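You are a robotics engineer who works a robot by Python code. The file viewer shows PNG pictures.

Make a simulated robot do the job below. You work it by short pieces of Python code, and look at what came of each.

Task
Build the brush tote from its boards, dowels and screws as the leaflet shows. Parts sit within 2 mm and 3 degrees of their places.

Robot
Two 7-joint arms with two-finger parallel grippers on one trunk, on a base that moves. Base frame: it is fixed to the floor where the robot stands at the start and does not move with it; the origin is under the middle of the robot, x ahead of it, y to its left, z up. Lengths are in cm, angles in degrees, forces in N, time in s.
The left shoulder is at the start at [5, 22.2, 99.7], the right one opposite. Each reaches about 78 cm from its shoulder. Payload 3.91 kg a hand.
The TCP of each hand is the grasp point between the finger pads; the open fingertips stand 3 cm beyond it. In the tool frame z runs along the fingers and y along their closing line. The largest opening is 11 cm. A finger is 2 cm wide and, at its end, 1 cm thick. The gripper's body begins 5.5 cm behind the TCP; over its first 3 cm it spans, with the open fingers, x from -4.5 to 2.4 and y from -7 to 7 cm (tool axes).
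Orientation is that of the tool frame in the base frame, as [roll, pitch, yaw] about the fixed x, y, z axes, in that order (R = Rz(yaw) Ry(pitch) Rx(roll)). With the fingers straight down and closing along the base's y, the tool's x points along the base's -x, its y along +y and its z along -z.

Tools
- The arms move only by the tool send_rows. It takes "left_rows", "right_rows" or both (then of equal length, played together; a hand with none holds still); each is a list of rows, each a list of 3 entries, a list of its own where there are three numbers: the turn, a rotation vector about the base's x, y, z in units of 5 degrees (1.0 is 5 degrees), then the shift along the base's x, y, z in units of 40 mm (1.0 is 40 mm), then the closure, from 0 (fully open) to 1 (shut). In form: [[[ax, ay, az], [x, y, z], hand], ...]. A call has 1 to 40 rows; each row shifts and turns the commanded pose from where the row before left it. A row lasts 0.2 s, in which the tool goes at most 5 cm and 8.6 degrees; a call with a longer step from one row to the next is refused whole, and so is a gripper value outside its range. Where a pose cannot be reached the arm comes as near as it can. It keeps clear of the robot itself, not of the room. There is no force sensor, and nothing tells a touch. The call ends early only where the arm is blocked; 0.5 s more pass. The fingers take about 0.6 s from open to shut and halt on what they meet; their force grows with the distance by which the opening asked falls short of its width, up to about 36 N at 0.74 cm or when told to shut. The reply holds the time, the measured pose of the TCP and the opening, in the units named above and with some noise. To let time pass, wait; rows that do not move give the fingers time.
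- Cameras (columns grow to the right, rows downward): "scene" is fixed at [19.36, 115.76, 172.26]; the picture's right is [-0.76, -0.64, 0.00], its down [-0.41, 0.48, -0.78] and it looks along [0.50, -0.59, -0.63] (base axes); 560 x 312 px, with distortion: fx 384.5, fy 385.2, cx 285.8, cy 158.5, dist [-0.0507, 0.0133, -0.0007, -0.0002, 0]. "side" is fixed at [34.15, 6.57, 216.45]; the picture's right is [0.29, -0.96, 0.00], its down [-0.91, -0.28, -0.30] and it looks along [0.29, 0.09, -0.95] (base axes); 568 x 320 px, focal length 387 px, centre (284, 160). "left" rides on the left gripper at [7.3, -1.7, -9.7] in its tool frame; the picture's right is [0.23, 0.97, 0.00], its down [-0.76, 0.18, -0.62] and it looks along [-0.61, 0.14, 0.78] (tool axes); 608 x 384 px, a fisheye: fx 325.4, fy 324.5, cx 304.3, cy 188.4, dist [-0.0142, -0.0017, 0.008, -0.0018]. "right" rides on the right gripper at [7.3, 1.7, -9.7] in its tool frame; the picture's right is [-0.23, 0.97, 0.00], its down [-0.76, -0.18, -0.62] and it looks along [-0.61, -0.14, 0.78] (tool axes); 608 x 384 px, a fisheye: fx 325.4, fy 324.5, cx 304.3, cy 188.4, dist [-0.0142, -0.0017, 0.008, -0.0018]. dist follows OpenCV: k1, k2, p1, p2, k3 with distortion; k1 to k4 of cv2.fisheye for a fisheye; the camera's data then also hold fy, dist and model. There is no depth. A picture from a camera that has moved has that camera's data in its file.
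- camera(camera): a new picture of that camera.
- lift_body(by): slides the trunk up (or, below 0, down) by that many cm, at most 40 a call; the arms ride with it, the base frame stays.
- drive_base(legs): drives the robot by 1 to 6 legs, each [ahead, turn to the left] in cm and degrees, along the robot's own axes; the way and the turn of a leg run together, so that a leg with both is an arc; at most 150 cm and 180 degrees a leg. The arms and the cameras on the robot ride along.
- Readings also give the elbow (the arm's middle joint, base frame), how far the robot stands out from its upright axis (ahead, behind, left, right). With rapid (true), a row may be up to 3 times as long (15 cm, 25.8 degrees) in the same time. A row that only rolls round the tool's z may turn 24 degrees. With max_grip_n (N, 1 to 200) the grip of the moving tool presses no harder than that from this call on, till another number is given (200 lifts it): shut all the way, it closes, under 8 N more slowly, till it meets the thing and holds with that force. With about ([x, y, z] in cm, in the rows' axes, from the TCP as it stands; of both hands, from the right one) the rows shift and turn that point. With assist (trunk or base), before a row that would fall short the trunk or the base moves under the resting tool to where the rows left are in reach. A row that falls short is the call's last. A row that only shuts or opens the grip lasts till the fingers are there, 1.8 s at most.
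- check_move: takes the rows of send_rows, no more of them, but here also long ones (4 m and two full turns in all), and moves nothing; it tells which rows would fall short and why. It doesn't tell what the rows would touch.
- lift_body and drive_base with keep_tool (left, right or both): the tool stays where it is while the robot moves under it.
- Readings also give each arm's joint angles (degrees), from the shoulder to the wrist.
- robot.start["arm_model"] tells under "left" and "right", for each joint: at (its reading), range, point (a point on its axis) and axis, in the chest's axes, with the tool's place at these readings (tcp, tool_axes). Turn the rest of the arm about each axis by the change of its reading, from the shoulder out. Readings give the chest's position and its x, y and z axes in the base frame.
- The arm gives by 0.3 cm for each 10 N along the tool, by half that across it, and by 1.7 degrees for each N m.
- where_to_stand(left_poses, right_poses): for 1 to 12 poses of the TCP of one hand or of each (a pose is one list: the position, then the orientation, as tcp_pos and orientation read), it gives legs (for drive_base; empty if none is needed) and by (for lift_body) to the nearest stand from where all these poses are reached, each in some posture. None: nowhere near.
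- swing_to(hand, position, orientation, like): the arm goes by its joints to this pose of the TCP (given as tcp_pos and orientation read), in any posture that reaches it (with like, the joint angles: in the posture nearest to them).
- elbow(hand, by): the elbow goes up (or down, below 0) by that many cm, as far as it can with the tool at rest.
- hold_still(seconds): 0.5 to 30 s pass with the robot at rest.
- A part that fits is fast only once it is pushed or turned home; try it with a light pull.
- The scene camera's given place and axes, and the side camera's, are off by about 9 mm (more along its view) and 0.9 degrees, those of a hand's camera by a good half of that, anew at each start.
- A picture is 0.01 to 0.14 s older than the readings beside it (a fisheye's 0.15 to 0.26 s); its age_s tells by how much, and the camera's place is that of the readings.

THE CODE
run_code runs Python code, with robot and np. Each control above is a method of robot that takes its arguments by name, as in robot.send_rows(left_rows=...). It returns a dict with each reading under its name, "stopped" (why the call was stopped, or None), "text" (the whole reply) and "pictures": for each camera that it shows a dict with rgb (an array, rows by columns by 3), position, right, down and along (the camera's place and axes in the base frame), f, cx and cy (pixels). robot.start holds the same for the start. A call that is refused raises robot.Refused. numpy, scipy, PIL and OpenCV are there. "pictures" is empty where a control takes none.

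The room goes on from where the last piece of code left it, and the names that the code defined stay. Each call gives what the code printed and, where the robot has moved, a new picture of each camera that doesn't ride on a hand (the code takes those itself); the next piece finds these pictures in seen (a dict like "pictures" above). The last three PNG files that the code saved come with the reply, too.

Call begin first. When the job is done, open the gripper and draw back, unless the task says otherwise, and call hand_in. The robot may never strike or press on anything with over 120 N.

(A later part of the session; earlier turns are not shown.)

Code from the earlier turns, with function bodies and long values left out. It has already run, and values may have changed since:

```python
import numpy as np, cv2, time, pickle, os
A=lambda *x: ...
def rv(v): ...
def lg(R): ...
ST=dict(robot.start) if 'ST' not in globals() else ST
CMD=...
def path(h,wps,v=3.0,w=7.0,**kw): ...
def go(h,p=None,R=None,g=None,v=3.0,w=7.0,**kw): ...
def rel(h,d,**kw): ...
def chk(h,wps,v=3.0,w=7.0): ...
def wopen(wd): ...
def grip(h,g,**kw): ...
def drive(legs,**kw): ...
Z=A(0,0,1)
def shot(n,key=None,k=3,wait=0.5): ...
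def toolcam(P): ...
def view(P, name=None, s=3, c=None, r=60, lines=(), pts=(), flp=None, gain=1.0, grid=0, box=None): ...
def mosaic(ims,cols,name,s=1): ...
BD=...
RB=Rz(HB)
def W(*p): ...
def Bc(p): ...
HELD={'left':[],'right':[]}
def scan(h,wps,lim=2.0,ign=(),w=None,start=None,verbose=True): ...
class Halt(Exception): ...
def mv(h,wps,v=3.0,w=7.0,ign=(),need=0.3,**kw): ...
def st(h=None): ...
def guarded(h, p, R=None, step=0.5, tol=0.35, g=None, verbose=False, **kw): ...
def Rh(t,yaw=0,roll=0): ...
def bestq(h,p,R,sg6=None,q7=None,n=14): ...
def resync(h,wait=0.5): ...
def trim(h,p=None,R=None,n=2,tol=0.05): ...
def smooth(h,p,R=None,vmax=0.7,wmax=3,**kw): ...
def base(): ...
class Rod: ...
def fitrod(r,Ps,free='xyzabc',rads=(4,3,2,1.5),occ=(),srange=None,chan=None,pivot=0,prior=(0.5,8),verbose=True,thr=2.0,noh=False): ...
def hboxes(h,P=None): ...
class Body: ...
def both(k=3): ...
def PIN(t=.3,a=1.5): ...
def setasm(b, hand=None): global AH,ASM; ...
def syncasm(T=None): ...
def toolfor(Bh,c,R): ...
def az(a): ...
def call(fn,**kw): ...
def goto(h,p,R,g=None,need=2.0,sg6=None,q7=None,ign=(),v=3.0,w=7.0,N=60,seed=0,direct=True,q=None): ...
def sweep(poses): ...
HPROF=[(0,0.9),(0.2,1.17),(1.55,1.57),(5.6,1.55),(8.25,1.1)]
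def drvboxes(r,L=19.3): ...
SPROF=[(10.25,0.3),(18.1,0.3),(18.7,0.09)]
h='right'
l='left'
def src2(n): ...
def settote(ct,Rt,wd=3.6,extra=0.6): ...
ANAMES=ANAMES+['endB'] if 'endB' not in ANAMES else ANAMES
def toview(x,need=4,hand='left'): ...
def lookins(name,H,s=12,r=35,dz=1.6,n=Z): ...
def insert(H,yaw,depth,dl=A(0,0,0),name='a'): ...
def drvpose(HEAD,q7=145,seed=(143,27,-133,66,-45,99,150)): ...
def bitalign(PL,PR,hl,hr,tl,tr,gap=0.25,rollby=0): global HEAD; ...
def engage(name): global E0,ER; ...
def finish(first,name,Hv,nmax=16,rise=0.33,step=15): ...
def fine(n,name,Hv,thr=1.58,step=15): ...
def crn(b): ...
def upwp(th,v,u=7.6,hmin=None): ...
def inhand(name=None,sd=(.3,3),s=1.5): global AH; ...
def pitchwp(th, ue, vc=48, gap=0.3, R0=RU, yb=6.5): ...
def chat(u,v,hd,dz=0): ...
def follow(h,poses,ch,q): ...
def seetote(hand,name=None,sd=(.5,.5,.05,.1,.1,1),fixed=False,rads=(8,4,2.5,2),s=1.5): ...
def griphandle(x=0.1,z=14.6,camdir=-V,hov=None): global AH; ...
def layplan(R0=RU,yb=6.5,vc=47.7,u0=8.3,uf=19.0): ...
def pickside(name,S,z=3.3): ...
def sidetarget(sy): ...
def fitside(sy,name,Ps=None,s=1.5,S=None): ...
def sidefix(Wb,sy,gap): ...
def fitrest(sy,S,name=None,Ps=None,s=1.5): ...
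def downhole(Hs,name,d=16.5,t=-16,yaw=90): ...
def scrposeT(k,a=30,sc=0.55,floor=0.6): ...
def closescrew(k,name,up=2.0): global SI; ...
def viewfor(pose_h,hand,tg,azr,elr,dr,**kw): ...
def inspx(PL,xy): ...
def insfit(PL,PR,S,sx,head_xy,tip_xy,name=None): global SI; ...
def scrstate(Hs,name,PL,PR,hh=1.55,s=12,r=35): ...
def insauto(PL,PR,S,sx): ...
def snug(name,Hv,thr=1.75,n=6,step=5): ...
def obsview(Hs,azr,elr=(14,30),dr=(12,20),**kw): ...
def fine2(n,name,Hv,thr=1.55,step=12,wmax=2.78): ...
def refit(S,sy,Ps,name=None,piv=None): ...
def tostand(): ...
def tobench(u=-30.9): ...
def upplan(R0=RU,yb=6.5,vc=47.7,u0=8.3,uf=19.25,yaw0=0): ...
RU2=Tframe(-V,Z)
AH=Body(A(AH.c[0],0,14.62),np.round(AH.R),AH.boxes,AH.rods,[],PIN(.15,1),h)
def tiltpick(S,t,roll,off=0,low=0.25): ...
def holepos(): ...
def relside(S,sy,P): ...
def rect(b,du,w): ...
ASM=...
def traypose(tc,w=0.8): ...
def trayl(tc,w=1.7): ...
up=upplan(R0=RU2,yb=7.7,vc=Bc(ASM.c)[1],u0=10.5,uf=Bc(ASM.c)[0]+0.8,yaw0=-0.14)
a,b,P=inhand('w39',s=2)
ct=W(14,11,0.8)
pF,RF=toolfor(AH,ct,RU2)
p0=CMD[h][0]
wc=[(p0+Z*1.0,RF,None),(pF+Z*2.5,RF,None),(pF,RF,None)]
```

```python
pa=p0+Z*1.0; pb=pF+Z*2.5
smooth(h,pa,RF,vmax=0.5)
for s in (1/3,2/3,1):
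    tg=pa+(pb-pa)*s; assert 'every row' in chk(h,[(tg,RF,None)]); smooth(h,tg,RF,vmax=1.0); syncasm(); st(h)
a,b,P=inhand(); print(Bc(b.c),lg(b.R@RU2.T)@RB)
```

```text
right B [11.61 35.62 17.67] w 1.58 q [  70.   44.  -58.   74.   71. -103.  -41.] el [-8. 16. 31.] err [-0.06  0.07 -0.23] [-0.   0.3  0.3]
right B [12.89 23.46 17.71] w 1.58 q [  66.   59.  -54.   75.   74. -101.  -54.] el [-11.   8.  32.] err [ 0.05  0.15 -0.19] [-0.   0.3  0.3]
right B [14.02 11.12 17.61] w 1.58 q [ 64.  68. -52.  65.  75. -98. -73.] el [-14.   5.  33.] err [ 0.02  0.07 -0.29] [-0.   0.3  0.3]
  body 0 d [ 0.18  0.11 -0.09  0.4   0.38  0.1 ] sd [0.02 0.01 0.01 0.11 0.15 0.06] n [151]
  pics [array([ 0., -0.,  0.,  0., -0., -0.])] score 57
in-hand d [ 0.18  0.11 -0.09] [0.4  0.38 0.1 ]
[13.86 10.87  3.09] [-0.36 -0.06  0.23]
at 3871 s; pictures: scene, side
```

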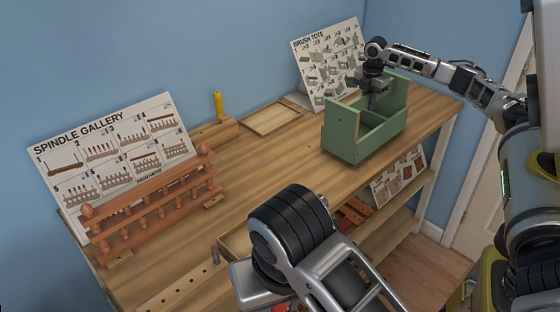

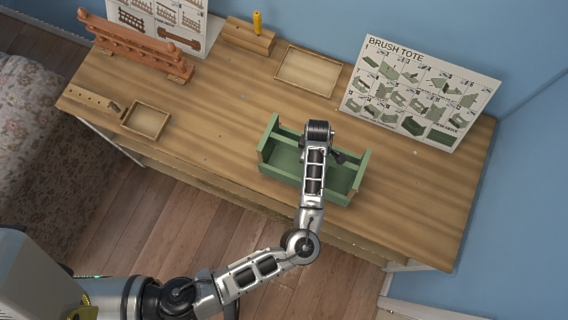

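```python
settote(ct,RU2,wd=5); st(h)
rel(h,Z*4,v=1); rel(h,Z*7,v=2); st(h)
b_,Q=seetote(h,'w40',s=2)
```

```text
near: held:bottom/table 0.6@0, held:endA/table 0.6@0, held:endB/table 0.6@0, held:sideB/table 0.6@0, held:sideA/table 0.6@0
  contact: step 5/6 lag [-0.02, 0.09, 0.14, 0.05, 0.22]
False [13.92 11.22  0.73] [ 0.36 -0.36  0.36]
right B [13.91 11.21 15.46] w 4.97 q [ 63.  69. -56.  65.  78. -94. -72.] el [-14.   4.  33.] err [-0.09  0.16  0.46] [-0.   0.   0.3]
right B [13.82 11.19 26.46] w 4.97 q [  77.   66.  -52.   63.   73. -111.  -74.] el [-12.   5.  36.] err [-0.18  0.14  0.46] [-0.   0.   0.3]
  body 0 d [-0.23 -0.19  0.   -0.02 -0.08 -0.09] sd [0.05 0.06 0.04 0.09 0.06 0.09] n [307]
  pics [array([ 0.  ,  0.  , -0.  ,  0.01,  0.04,  0.  ])] score 106
tote [13.71 11.01  0.8 ] turn [-0.01 -0.08 -0.09]
at 3881 s; pictures: scene, side, w40.png
```

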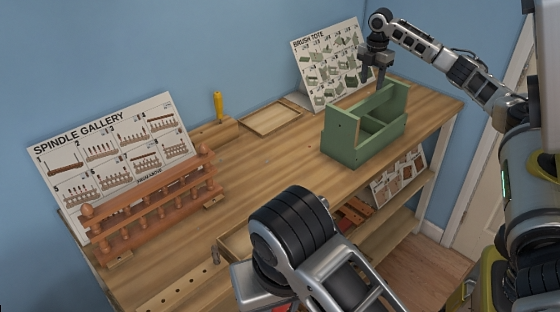

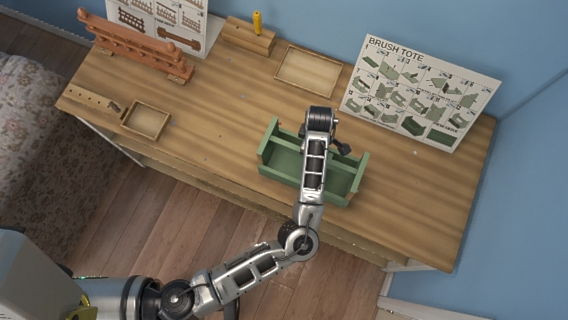

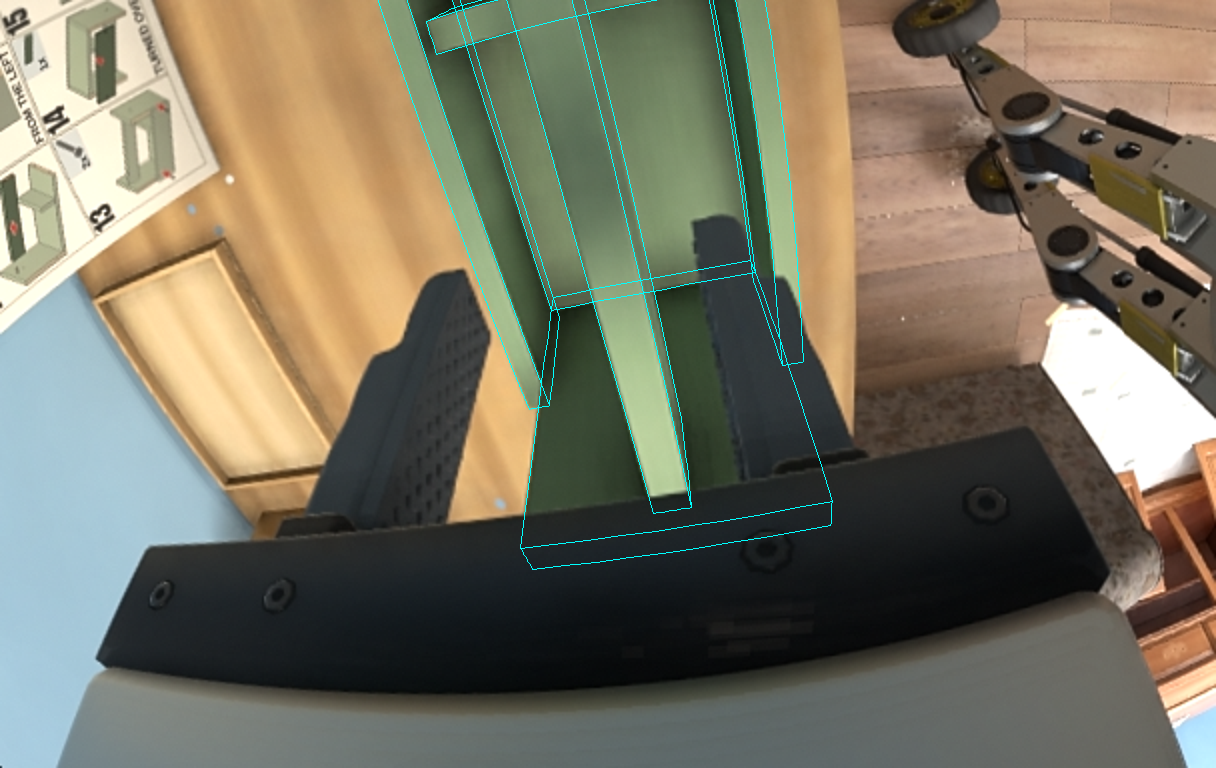

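```python
setasm(Body(b_.c,b_.R,ASM.boxes,ASM.rods,[],PIN(.3,1)))
import types
fn=[k for k,v in globals().items() if isinstance(v,types.FunctionType)]
hit=[]
for k in fn:
    try: s=src2(k)
    except Exception: continue
    if s and any(t in s for t in ('HPROF','SPROF','drv','CAP0','DRV')): hit.append(k)
print(hit)
for k in hit: print(src2(k))
print(HPROF,SPROF); print([(n,b) for n,b in HELD[l]])
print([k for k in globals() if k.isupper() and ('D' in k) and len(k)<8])
```

```text
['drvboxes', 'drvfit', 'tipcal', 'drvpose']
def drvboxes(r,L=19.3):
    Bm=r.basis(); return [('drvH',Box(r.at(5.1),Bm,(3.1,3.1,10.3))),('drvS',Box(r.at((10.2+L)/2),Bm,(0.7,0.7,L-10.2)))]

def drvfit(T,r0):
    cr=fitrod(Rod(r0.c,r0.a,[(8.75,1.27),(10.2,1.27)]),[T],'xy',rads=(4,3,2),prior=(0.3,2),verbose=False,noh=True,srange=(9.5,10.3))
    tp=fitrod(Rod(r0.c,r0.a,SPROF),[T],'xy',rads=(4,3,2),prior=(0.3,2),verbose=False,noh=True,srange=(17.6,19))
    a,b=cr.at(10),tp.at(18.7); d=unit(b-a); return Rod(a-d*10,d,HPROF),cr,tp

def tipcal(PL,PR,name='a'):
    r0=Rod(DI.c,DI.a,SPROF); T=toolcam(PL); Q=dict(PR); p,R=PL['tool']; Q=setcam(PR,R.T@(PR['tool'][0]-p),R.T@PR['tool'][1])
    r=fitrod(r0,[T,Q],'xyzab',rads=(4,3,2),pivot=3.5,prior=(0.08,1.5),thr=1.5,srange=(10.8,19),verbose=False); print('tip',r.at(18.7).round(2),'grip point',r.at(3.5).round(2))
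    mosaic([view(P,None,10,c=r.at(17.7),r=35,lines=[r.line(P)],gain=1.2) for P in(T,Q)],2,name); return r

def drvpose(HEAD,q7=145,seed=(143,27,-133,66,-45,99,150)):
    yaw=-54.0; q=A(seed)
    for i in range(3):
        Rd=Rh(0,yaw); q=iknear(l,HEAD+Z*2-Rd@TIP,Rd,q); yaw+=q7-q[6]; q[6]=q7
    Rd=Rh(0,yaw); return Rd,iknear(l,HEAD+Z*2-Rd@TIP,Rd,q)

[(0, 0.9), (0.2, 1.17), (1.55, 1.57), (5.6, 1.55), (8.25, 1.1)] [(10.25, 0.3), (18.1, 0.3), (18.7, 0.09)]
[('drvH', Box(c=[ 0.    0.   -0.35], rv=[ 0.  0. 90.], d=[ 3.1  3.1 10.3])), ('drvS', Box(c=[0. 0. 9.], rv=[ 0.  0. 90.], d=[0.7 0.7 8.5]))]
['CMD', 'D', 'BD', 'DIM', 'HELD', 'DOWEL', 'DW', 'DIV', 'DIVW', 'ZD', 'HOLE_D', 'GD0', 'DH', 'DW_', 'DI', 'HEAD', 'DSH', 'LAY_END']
at 3881 s; pictures: none, as the robot has not moved
```

```python
for k in ['Rod','fitrod','toolcam','setcam','clear','mv','via','bestq']:
    try: print(src2(k))
    except Exception as e: print(k,'ERR',e)
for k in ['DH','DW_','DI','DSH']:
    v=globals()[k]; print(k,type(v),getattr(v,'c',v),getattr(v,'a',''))
```

```text
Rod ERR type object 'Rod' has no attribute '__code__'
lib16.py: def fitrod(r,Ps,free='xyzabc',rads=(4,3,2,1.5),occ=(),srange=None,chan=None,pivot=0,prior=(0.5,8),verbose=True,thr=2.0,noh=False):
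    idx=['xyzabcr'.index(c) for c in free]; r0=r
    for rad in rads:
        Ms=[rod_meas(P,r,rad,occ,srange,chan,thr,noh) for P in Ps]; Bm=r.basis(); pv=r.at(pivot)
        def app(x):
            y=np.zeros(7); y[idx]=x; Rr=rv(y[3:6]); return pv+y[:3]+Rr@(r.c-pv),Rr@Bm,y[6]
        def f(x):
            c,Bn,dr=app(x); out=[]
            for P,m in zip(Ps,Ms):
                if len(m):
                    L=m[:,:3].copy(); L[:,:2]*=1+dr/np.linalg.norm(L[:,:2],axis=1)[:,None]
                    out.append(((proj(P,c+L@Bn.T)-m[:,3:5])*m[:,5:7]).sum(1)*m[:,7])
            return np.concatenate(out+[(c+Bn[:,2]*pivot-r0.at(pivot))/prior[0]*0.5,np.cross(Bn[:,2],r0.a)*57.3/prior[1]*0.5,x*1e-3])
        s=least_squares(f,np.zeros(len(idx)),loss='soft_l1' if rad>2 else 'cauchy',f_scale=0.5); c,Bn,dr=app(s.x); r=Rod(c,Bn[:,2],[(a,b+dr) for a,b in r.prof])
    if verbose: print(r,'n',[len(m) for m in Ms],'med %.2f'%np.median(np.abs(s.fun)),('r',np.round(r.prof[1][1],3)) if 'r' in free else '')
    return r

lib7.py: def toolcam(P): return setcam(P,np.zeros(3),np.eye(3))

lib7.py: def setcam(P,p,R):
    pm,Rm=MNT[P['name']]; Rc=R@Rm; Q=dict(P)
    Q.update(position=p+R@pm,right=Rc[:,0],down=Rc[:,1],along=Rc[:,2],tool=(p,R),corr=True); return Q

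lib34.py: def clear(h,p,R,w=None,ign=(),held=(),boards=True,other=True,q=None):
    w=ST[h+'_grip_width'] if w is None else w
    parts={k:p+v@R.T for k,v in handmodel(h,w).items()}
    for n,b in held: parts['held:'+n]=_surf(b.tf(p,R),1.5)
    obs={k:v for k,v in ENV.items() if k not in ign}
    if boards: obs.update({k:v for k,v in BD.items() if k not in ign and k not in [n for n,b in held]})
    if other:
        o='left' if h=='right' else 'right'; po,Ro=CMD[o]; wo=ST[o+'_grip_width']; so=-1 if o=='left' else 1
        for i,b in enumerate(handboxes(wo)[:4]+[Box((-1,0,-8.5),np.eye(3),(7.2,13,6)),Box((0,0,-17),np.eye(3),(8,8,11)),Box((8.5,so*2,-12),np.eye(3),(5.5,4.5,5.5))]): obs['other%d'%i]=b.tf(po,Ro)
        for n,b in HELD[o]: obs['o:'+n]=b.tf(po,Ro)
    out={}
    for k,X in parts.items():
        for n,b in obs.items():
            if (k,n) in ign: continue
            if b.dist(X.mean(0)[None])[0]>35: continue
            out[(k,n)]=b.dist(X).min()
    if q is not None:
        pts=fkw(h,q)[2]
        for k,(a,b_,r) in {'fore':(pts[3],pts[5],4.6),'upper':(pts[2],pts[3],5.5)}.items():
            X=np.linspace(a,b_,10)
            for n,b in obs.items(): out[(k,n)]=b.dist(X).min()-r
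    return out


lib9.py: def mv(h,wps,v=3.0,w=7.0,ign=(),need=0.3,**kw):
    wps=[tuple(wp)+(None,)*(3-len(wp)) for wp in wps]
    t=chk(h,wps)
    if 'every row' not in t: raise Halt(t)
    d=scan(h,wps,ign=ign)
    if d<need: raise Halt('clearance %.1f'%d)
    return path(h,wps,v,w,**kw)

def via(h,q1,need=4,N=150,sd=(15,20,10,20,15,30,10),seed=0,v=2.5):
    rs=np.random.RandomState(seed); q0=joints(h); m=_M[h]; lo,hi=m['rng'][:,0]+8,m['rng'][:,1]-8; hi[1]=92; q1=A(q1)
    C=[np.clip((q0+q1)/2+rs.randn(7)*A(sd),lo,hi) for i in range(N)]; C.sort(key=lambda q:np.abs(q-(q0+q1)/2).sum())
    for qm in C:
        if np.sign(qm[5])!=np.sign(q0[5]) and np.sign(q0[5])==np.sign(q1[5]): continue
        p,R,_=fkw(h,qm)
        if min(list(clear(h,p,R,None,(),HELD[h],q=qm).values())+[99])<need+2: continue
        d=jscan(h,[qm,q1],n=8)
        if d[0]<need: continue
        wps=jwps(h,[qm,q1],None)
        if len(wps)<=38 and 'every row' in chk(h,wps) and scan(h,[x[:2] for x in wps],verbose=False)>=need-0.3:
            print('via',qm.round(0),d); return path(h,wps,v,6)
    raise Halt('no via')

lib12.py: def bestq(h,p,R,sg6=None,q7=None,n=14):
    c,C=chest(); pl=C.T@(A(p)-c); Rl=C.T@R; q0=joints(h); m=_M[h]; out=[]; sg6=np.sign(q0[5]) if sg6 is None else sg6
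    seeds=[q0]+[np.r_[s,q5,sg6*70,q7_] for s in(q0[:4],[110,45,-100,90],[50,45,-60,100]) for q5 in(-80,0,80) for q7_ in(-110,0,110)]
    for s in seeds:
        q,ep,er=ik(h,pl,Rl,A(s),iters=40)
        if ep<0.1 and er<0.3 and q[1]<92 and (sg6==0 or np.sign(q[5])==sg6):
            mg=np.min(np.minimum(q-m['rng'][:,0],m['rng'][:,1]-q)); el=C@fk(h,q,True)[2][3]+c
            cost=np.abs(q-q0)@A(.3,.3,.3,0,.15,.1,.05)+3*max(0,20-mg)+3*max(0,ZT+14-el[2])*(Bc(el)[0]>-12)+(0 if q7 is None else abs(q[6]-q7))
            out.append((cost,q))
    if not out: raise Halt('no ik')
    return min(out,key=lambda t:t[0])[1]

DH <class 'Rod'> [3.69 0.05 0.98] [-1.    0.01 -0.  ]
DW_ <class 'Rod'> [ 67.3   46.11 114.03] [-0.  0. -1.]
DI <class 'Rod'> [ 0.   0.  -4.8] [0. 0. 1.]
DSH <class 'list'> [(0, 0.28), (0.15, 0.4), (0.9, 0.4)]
at 3881 s; pictures: none, as the robot has not moved
```

```python
resync('right')
goto(h,W(4,30,32),Rh(55,60,180),g=wopen(3),need=4); st(h)
(u0,v0),h0=base(); d=-7.5; u1,v1=u0+d*np.cos(np.radians(h0)),v0+d*np.sin(np.radians(h0))
s=sweep([(u0,v0,h0),(u1,v1,h0),(u1,v1,0),(-48.6,v1,0)]); print(s,u1,v1); assert s[0]>4
drive([[d,0]]); drive([[0,-base()[1]]]); (u0,v0),h0=base(); print(base())
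if abs(h0)>1: drive([[0,-h0]]); (u0,v0),h0=base()
drive([[-48.6-u0,0]]); resync('left'); resync('right'); print(base()); st()
```

```text
right B [ 4.06 30.   31.96] w 2.95 q [ 52.  97. -44. 118. 112. -42. 163.] el [-24.  -4.  40.] err [ 0.06  0.   -0.04] [-0.   0.1 -0.2]
(np.float64(10.2), 'right', ('fing', 'endA'), (-51, 41, 25)) -56.734634621093576 38.69827085085646
base [2.87, 44.41, 19.2] [47.8, 29.3, 55.4, 58.1]
base [3.28, 44.4, -5.7] [47.9, 29.3, 55.4, 58.0]
(array([-56.51,  38.82]), np.float64(0.053320731194905685))
base [10.96, 43.55, -5.6] [47.9, 29.3, 55.4, 58.1]
(array([-48.7 ,  38.71]), np.float64(0.16278102623719615))
left B [-7.96 76.76 40.33] w 2.67 q [ 131.   70. -101.   91.  -69.  107.  156.] el [-34.  88.  45.] err [ 0.04 -0.02 -0.01] [-0. -0. -0.]
right B [-4.68  5.38 31.97] w 2.95 q [ 52.  97. -43. 118. 112. -42. 162.] el [-44. -13.  40.] err [-0.04 -0.02 -0.09] [ 0. -0. -0.]
at 3897 s; pictures: scene, side
```

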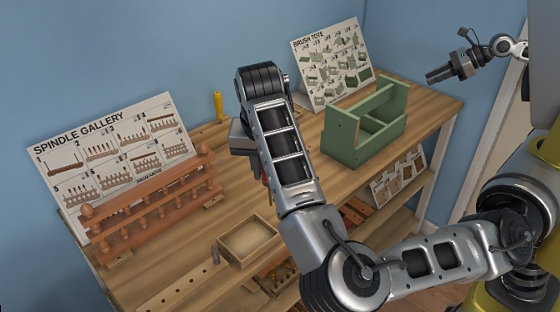

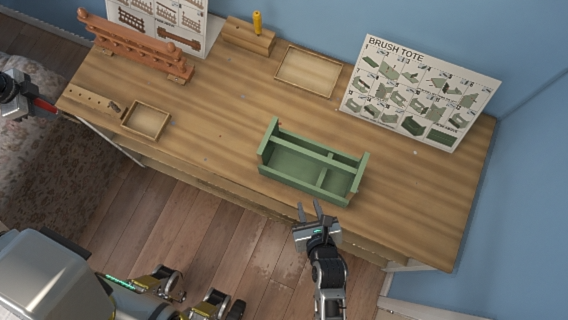

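```python
Ri=Rh(0,-81.8,0); capt=W(7,48,28); DI=Rod((0,0,-5.2),(0,0,1),HPROF); HELD[l]=drvboxes(DI,18.7)
goto(l,capt-Ri@DI.c,Ri,need=4,sg6=1); st(l)
Rr=Rh(90,50,180); Rv=Rh(100,50,180); S_HO=12.2; pr=capt-Z*S_HO-Rr[:,2]*1.3
goto(h,W(-9,24,18),Rh(90,60,180),g=wopen(7),need=3.5,sg6=0,N=90); st(h)
```

```text
left B [ 6.81 47.85 22.79] w 2.67 q [ 102.   14. -105.   61.  -74.   86.  142.] el [-15.  66.  43.] err [-0.19 -0.15 -0.01] [ 0.  -0.1  0. ]
right B [-9.08 24.04 17.84] w 6.98 q [ -2.  59. -24. 120. 151. -23.  78.] el [-43.  -8.  22.] err [-0.08  0.04 -0.16] [ 0.  -0.  -0.2]
at 3903 s; pictures: scene, side
```

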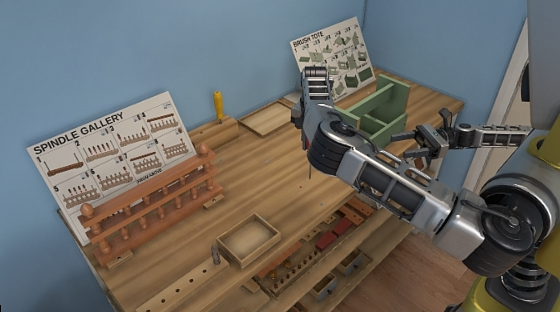

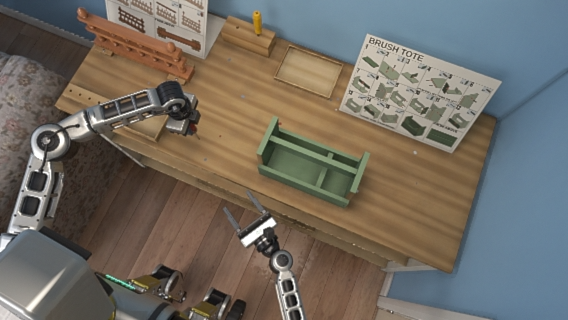

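```python
pv=pr-Rr[:,2]*9+Z*1
print(bestq(h,pv,Rv,0).round(0),bestq(h,pr,Rr,0).round(0)); print(chk(h,[(pv,Rv,None),(pr-Rr[:,2]*6,Rr,None),(pr,Rr,None)]))
goto(h,pv,Rv,need=2.0); st(h)
PL,PR=both(4); DW_=DI.tf(*PL['tool'])
sh=fitrod(Rod(DW_.c,DW_.a,SPROF),[PL,PR],'xyzab',rads=(4,3,2),pivot=4,prior=(0.1,1.5),thr=1.5)
print(sh.inv(*PL['tool']))
view(PR,'w41',2.5,lines=[DW_.line(PR),sh.line(PR)]);
```

```text
[ 19.  22. -42.  99. 134.  -7.  75.] [ 23.  -0. -31.  84.  65. -22. 129.]
every row is in reach
right B [ 0.35 40.05 16.71] w 6.98 q [ 17.  20. -40.  99. 128.  -8.  80.] el [-34.   8.  11.] err [-0.03 -0.06 -0.09] [ 0.2 -0.3  0. ]
Rod(c=[ 67.13  46.67 114.14], a=[ 0.  0. -1.]) n [52, 114] med 0.22 
Rod(c=[-0.29  0.02 -5.46], a=[0. 0. 1.])
at 3906 s; pictures: scene, side, w41.png
```

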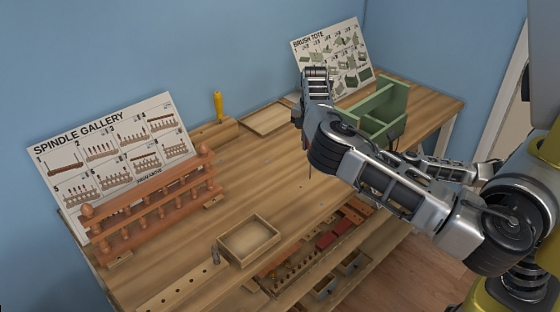

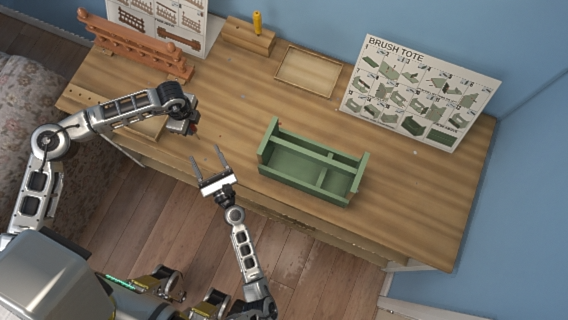

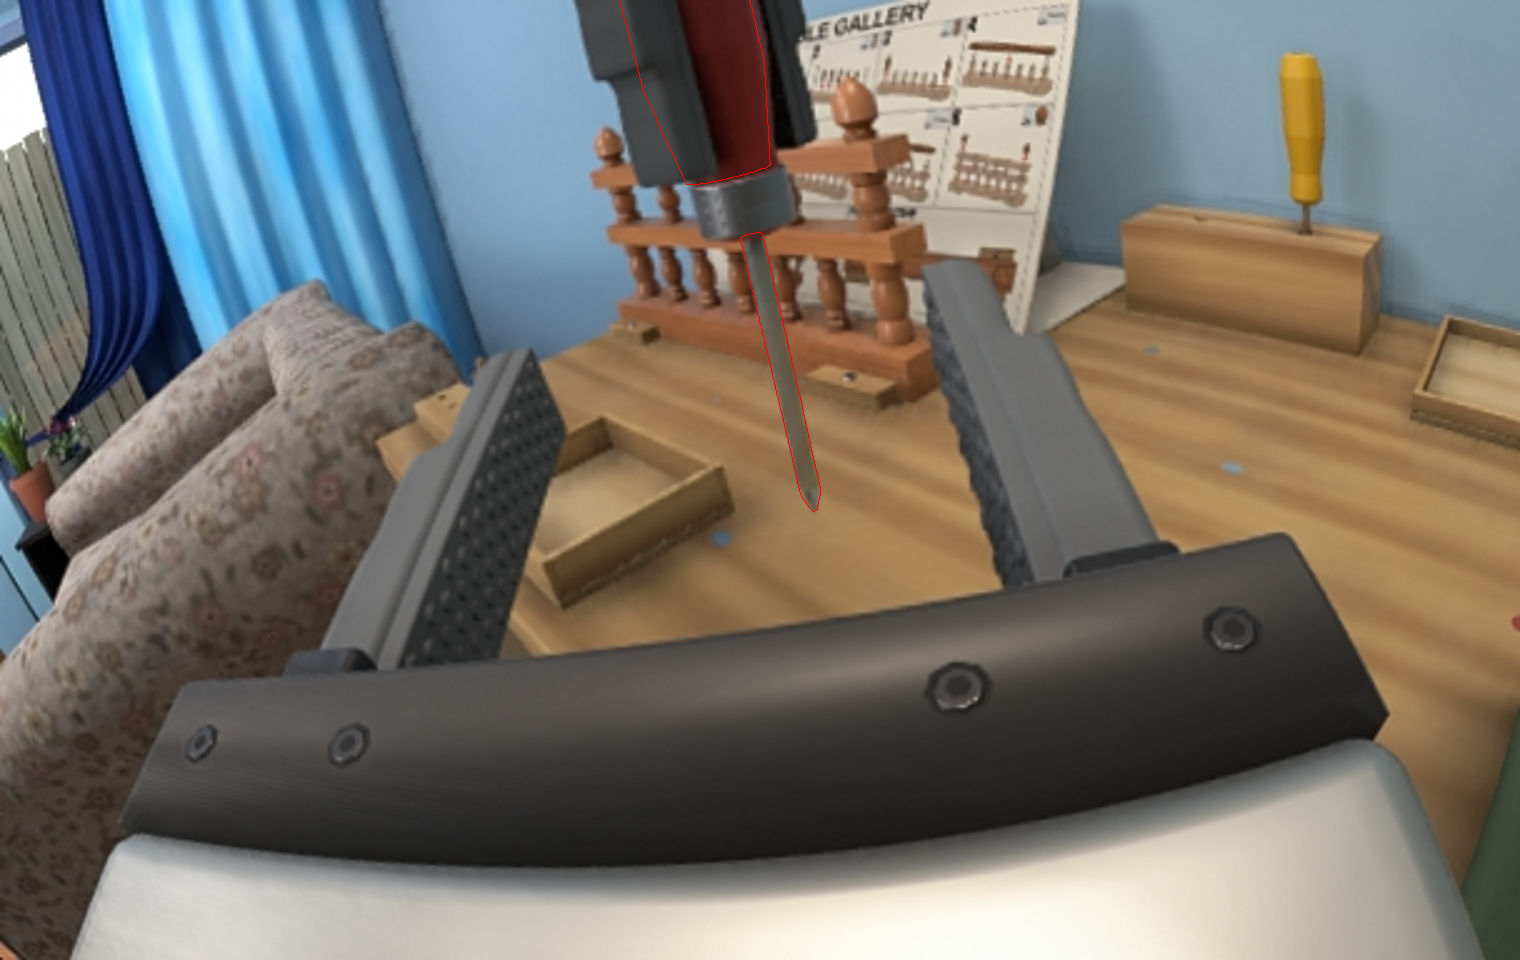

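```python
pr=sh.at(S_HO)-Rr[:,2]*1.3
mv(h,[(pr-Rr[:,2]*6,Rr,wopen(4.0)),(pr-Rr[:,2]*2.3,Rr,None)],v=1.5,need=0.8); trim(h); st(h)
PL,PR2=both(4); sh2=fitrod(sh,[PL,PR,PR2],'xyab',rads=(3,2),pivot=4,prior=(0.1,1.5),thr=1.5); print(((sh2.at(S_HO)-sh.at(S_HO))@RB).round(2),sh2.inv(*PR2['tool']).at(S_HO),sh2.inv(*PR2['tool']).a)
view(PR2,'w42',2.5,lines=[sh2.line(PR2)]);
```

```text
near: fing/o:drvH 0.9@1, fing/o:drvS 1.7@1
right B [ 4.6  44.82 15.84] w 3.99 q [ 43.  23. -67.  90. 137.   8.  91.] el [-24.   7.  17.] err [ 0.01 -0.09 -0.1 ] [ 0.1 -0.1 -0. ]
Rod(c=[ 67.1   46.69 114.14], a=[ 0.01  0.01 -1.  ]) n [51, 116, 139] med 0.38 
[-0.02  0.04  0.  ] [-0.06 -0.1   3.66] [-1.   -0.    0.01]
at 3910 s; pictures: scene, side, w42.png
```

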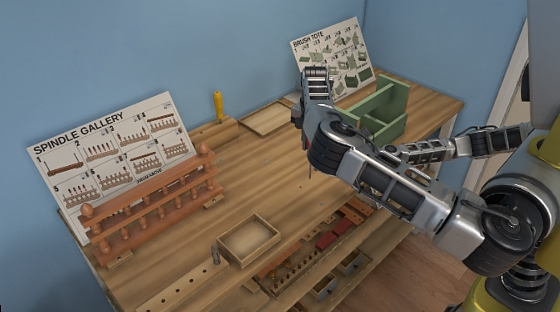

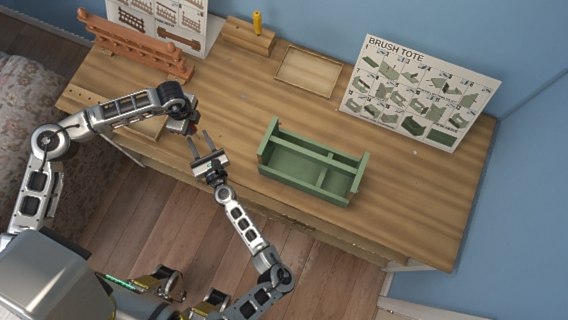

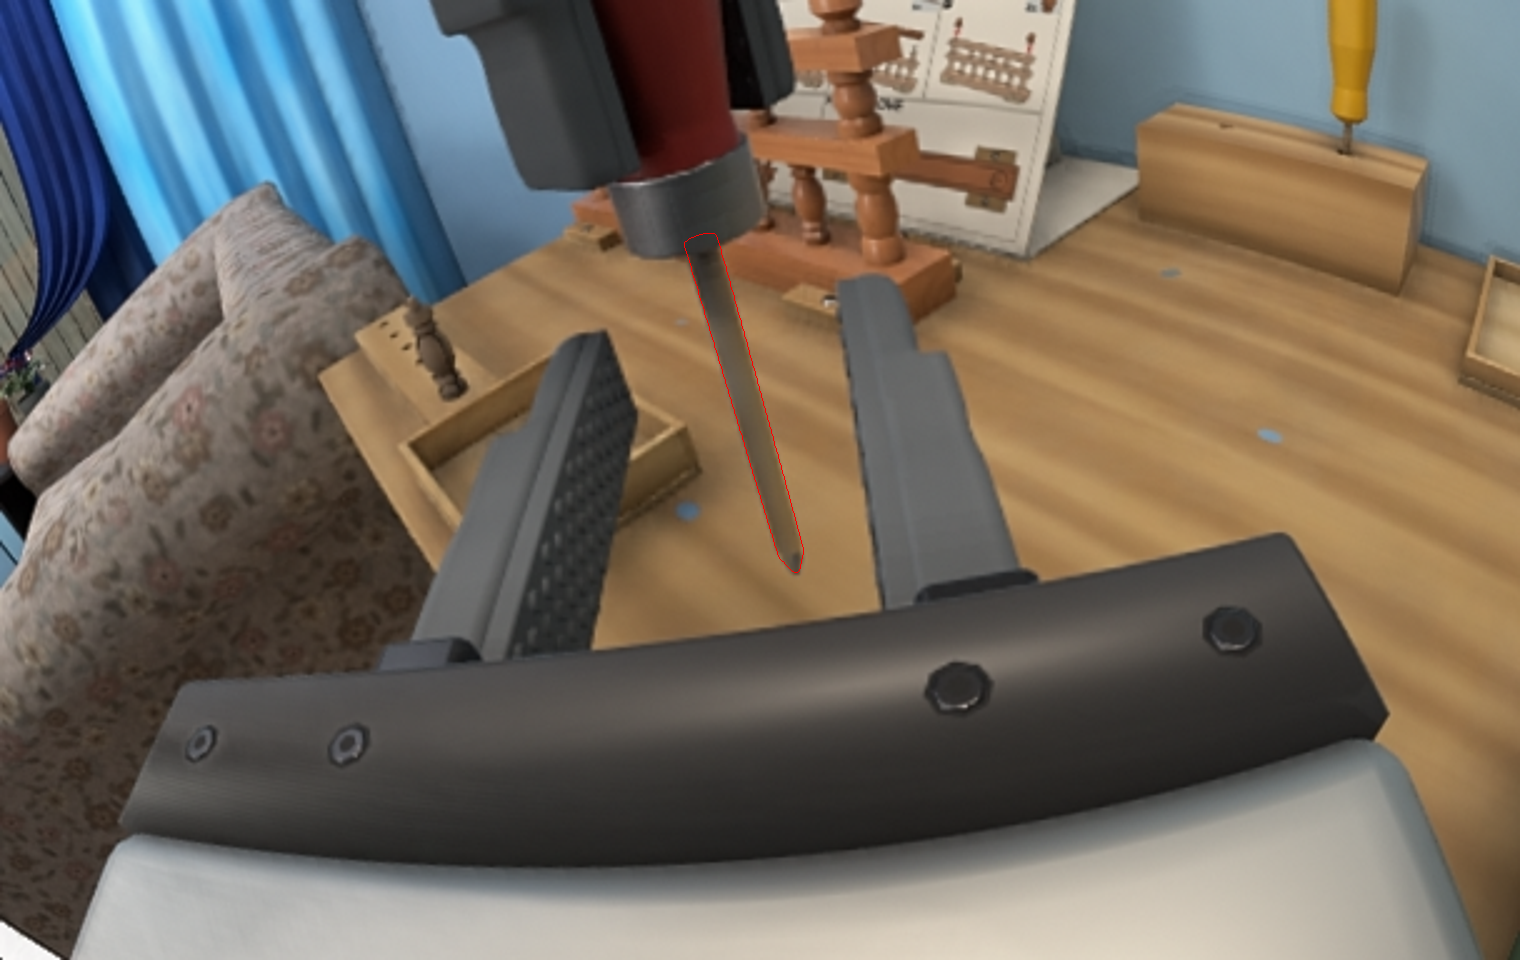

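```python
e=sh2.inv(*PR2['tool']).at(S_HO)-A(0,0,1.3); go(h,CMD[h][0]+Rr@A(0,e[1],e[2]),v=0.8)
grip(h,wopen(1.2)); grip(h,1.0,max_grip_n=12); grip(h,1.0,max_grip_n=200); print('right w',ST['right_grip_width']); st()
PRa=shot(h)
if 0.3<ST['right_grip_width']<0.75:
    grip(l,wopen(3.4)); call('hold_still',seconds=1.5); PRb=shot(h); PLb=shot(l,wait=0); print(ST['left_grip_width'],ST['right_grip_width'])
    mosaic([view(PRa,None,1.5),view(PRb,None,1.5),view(PLb,None,1.5,lines=[DI.tf(*PLb['tool']).line(PLb)])],2,'w43')
```

```text
right w 0.44
left B [ 6.81 47.87 22.81] w 2.67 q [ 102.   14. -105.   61.  -74.   86.  143.] el [-15.  67.  43.] err [-0.19 -0.13  0.01] [ 0.  -0.2  0.1]
right B [ 6.07 46.66 15.88] w 0.44 q [ 45.  19. -68.  85. 137.   8.  91.] el [-23.   9.  17.] err [ 0.04 -0.12 -0.06] [-0.2  0.2 -0. ]
3.37 0.44
at 3916 s; pictures: scene, side, w43.png
```

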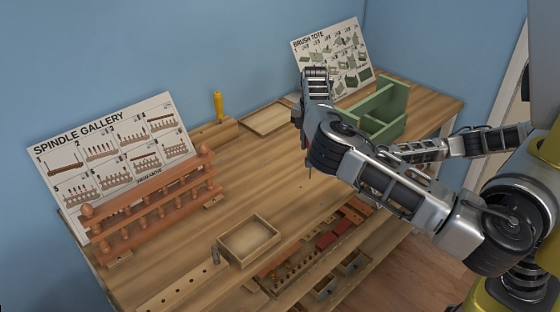

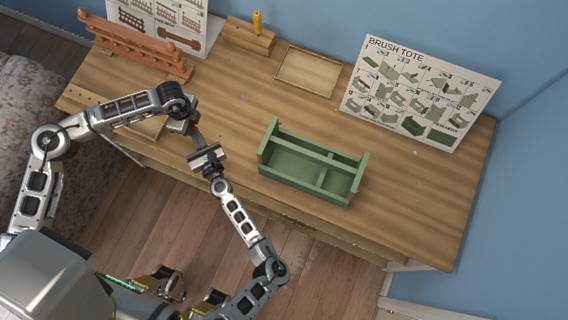

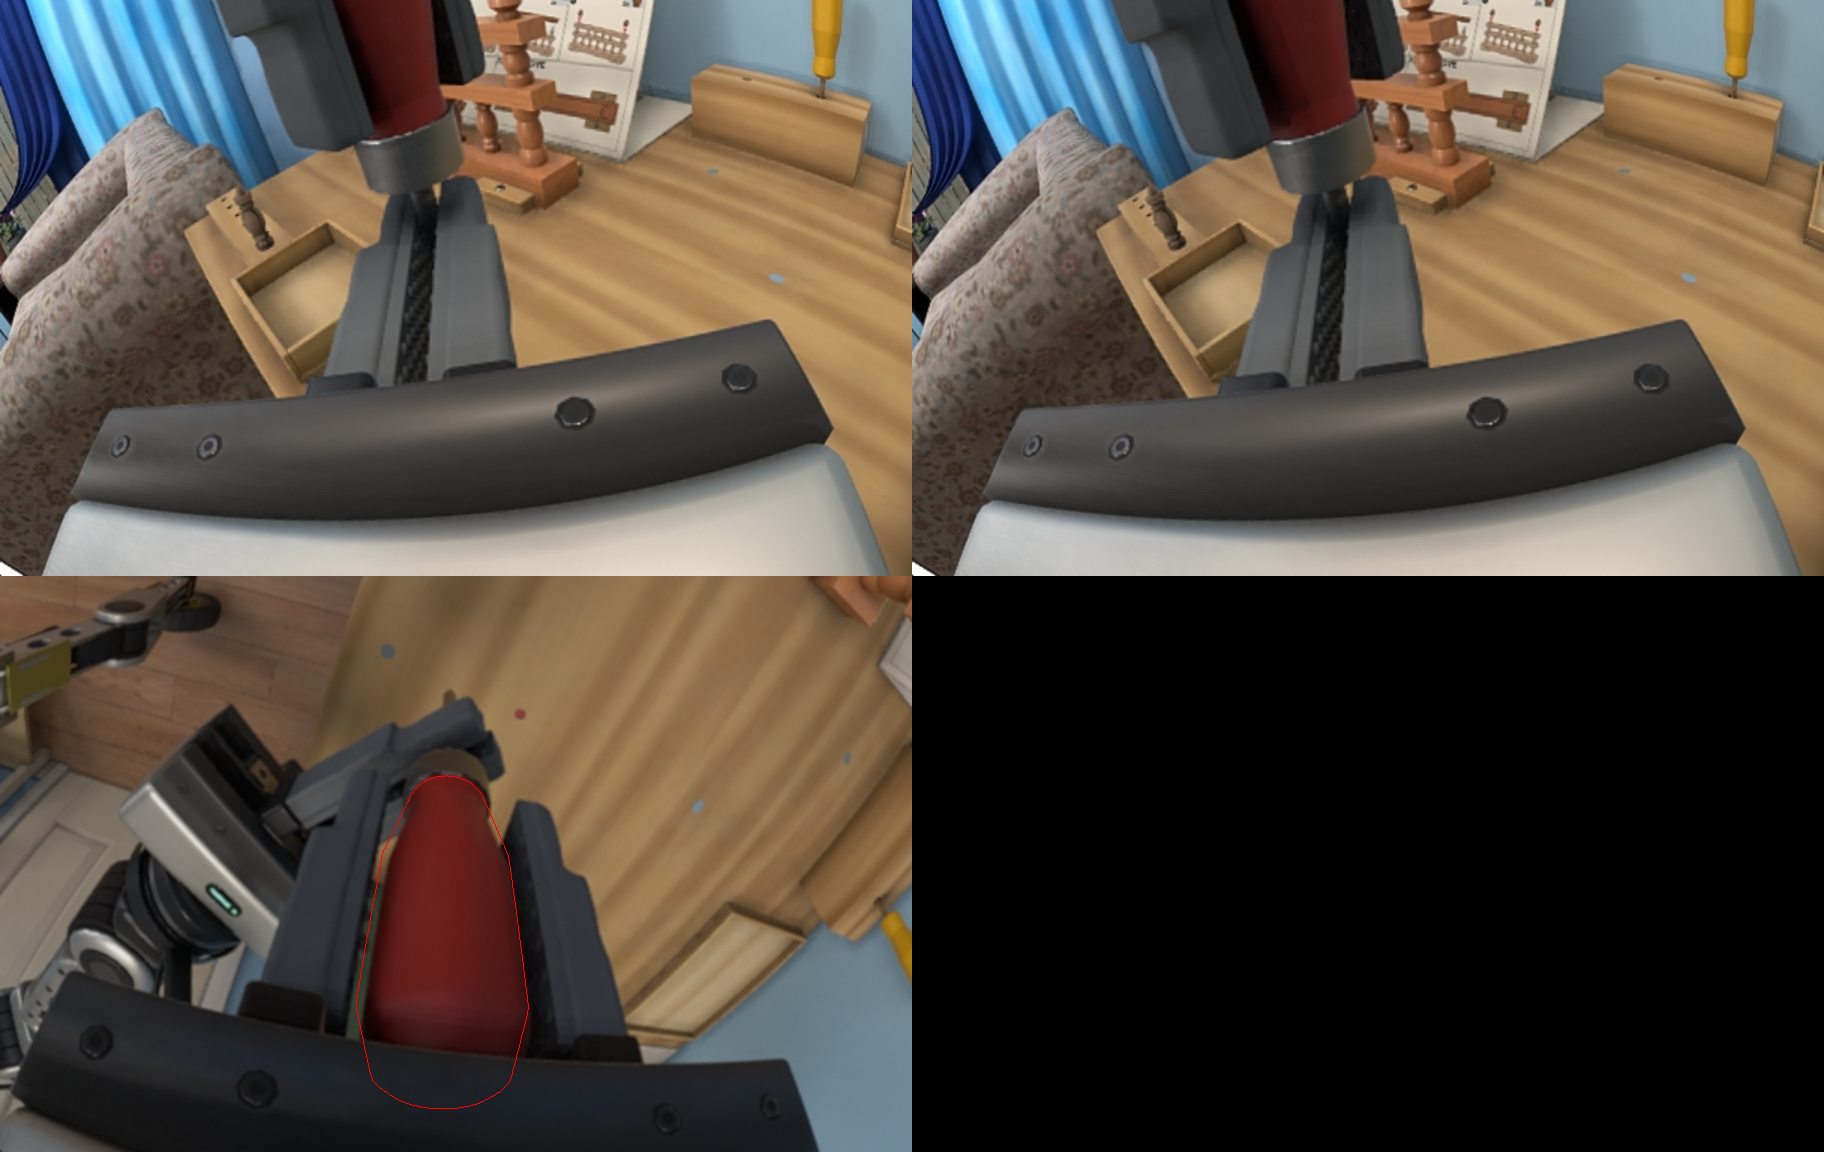

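```python
grip(l,wopen(7)); HELD[l]=[]; DWr=Rod(sh2.c,sh2.a,HPROF)
for n,b in drvboxes(DWr,18.7): BD[n]=b
mv(l,[(CMD[l][0]+Z*11,None,None)],v=1.5,need=0.2,ign=('drvH',)); Pa=shot(l)
Rl=Rh(90,-50,180); pl=DWr.at(3.6)-Rl[:,2]*1.0
print(bestq(l,pl-Rl[:,2]*7,Rl,0).round(0),bestq(l,pl,Rl,0).round(0))
goto(l,pl-Rl[:,2]*7,Rl,g=wopen(7),need=2.5,sg6=0,N=90); st(l)
Pb=shot(l,k=3); Pr=shot(h,wait=0,k=3)
r=fitrod(DWr,[Pa,Pb,Pr],'xyzab',rads=(4,3,2),pivot=12,prior=(0.15,2),srange=(0,8.0),occ=hboxes('right'),noh=False)
print(r,DWr); mosaic([view(P,None,1.5,lines=[r.line(P)]) for P in(Pa,Pb)],2,'w44')
```

```text
[  98.   62. -126.  111.  -97.  -28.    0.] [  81.   52. -102.  102.  -94.  -18.   -6.]
left B [ 1.78 53.84 24.74] w 6.98 q [ 32.  58. -43. 111. -48.  10. -69.] el [-33.  86.  24.] err [0.08 0.06 0.2 ] [-0.1  0.1  0.2]
Rod(c=[ 67.32  46.79 114.2 ], a=[ 0.02 -0.02 -1.  ]) n [91, 126, 0] med 0.35 
Rod(c=[ 67.32  46.79 114.2 ], a=[ 0.02 -0.02 -1.  ]) Rod(c=[ 67.1   46.69 114.14], a=[ 0.01  0.01 -1.  ])
at 3927 s; pictures: scene, side, w44.png
```

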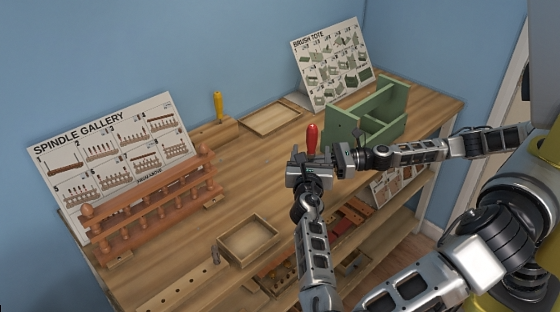

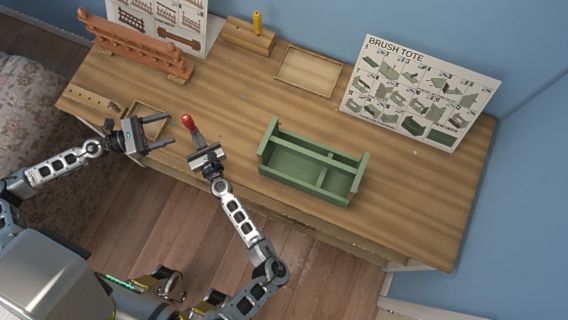

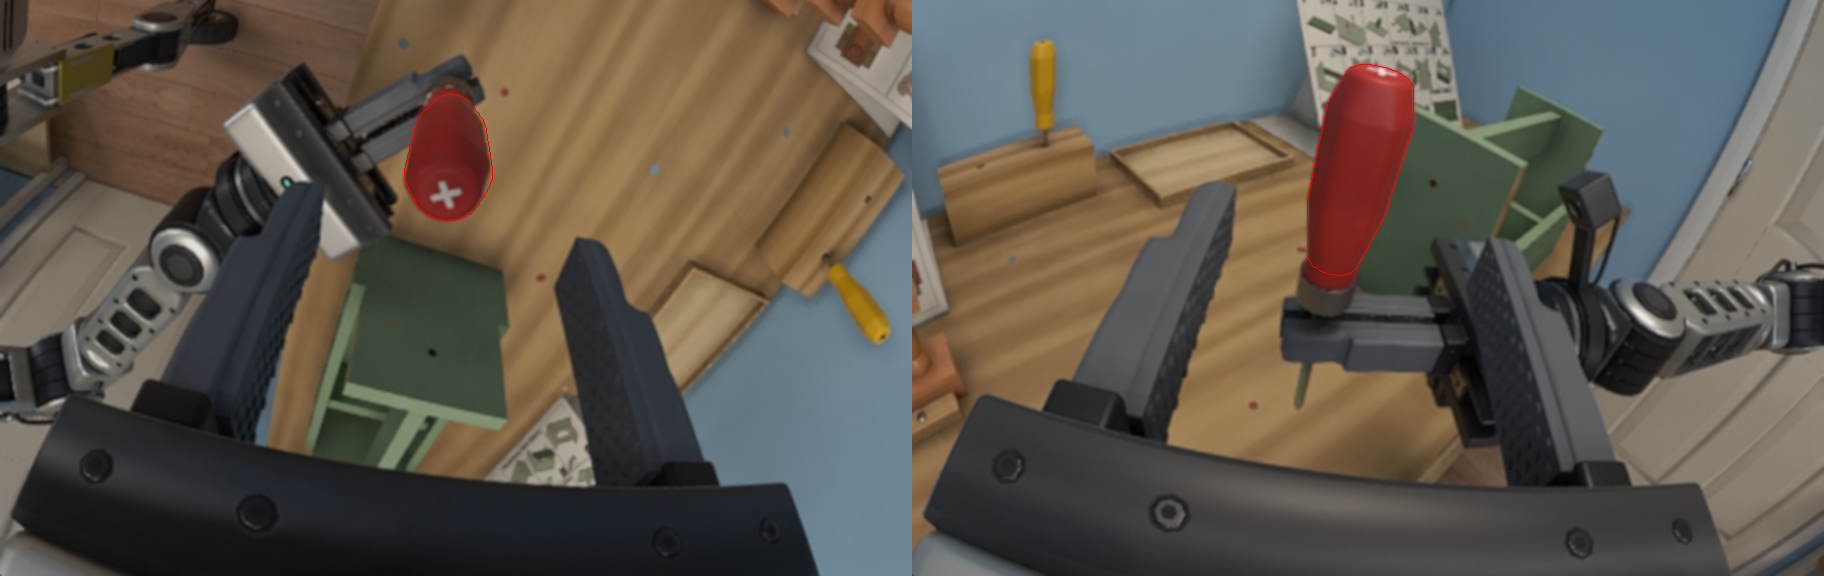

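```python
DWr=r
for n,b in drvboxes(DWr,18.7): BD[n]=b
Rl2=rv(np.cross(-Rl[:,0],DWr.a)*57.3)@Rl; pl=DWr.at(3.6)-Rl2[:,2]*1.0
print(lg(Rl2@Rl.T))
mv(l,[(pl-Rl2[:,2]*5,Rl2,wopen(5.5))],v=1.5,need=0.5); trim(l,n=1)
print(chk(l,[(pl,Rl2,None)]),scan(l,[(pl,Rl2)],ign=('drvH',)))
ok=guarded(l,pl,Rl2,step=1.25,verbose=True); trim(l,pl,Rl2,n=1); st()
P=shot(l,k=3); T=toolcam(P); rt=fitrod(DWr.inv(*P['tool']),[T],'y',rads=(4,3,2),prior=(0.3,2),srange=(0.0,8)); print(rt,DWr.inv(*P['tool']))
view(T,'w45',2,lines=[rt.line(T)]);
```

```text
[-1.12 -1.02  0.  ]
every row is in reach 2.781018975002442
  lag [-0.03, -0.07, -0.1, 0.0]
left B [ 6.46 48.46 24.51] w 5.47 q [ 44.  47. -54. 101. -52.   7. -67.] el [-28.  82.  23.] err [-0.   -0.   -0.07] [-0.3 -0.1  0.2]
right B [ 6.08 46.66 15.86] w 0.44 q [ 44.  19. -67.  85. 138.   7.  89.] el [-23.   9.  17.] err [ 0.05 -0.12 -0.08] [-0.3  0.3 -0. ]
Rod(c=[3.6  0.07 1.02], a=[-1. -0. -0.]) n [206] med 0.31 
Rod(c=[3.6  0.07 1.02], a=[-1. -0. -0.]) Rod(c=[ 3.6  -0.01  1.02], a=[-1. -0. -0.])
at 3934 s; pictures: scene, side, w45.png
```

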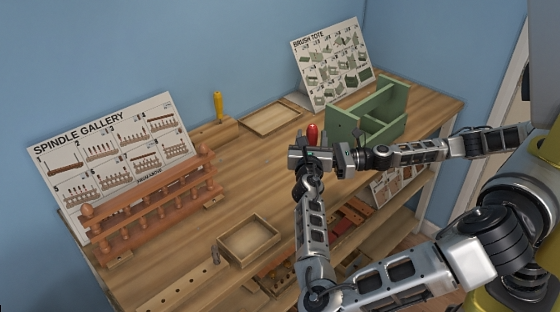

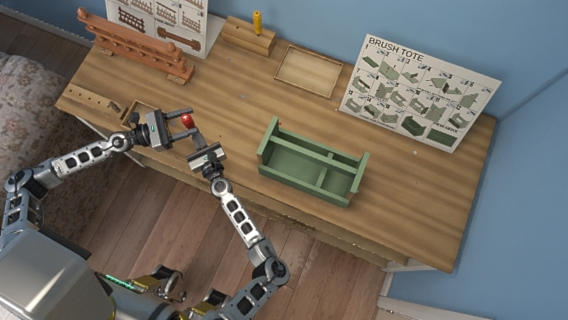

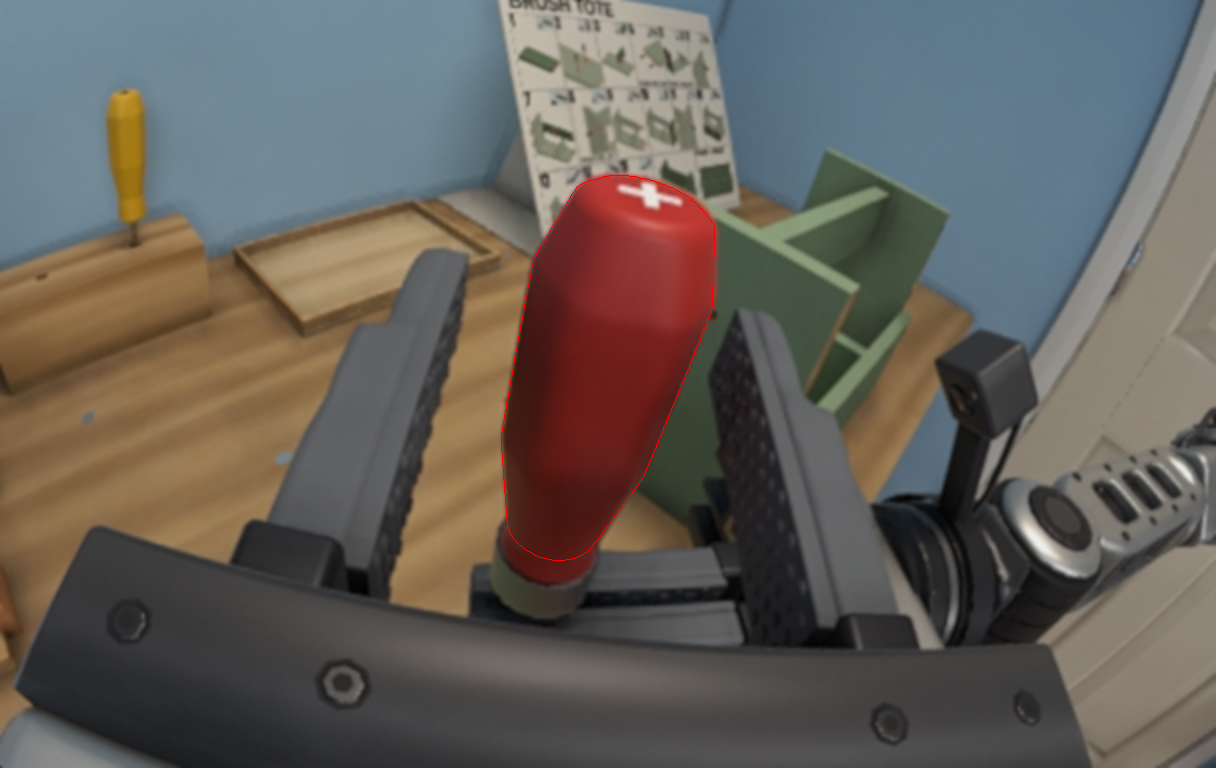

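```python
grip(l,wopen(3.7)); grip(l,1.0,max_grip_n=14); grip(l,1.0,max_grip_n=200); call('hold_still',seconds=1.0); print('left w',ST['left_grip_width']); st()
if not 2.5<ST['left_grip_width']<3.25: raise Halt('grip')
grip(h,wopen(1.5)); call('hold_still',seconds=0.7); print(ST['left_grip_width']); grip(h,wopen(4.5)); del BD['drvH'],BD['drvS']
DH=Rod((3.6,0,1.02),(-1,0,0),HPROF); HELD[l]=drvboxes(DH,18.7)
mv(h,[(CMD[h][0]-Rr[:,2]*4-Z*1,None,wopen(7))],v=1.5,need=0.3)
PL,PRa=both(4); print(ST['left_grip_width'])
mosaic([view(PL,None,1.5,lines=[DH.tf(*PL['tool']).line(PL)]),view(PRa,None,1.5,lines=[Rod(DH.c,DH.a,SPROF).tf(*PL['tool']).line(PRa)])],2,'w46')
```

```text
left w 3.05
left B [ 6.49 48.44 24.48] w 3.05 q [ 44.  46. -54. 101. -52.   7. -67.] el [-28.  82.  23.] err [ 0.02 -0.02 -0.1 ] [-0.2  0.1  0.1]
right B [ 6.09 46.66 15.85] w 0.43 q [ 45.  19. -67.  85. 138.   7.  89.] el [-23.   9.  17.] err [ 0.06 -0.12 -0.09] [-0.3  0.2  0.1]
3.05
3.05
at 3940 s; pictures: scene, side, w46.png
```

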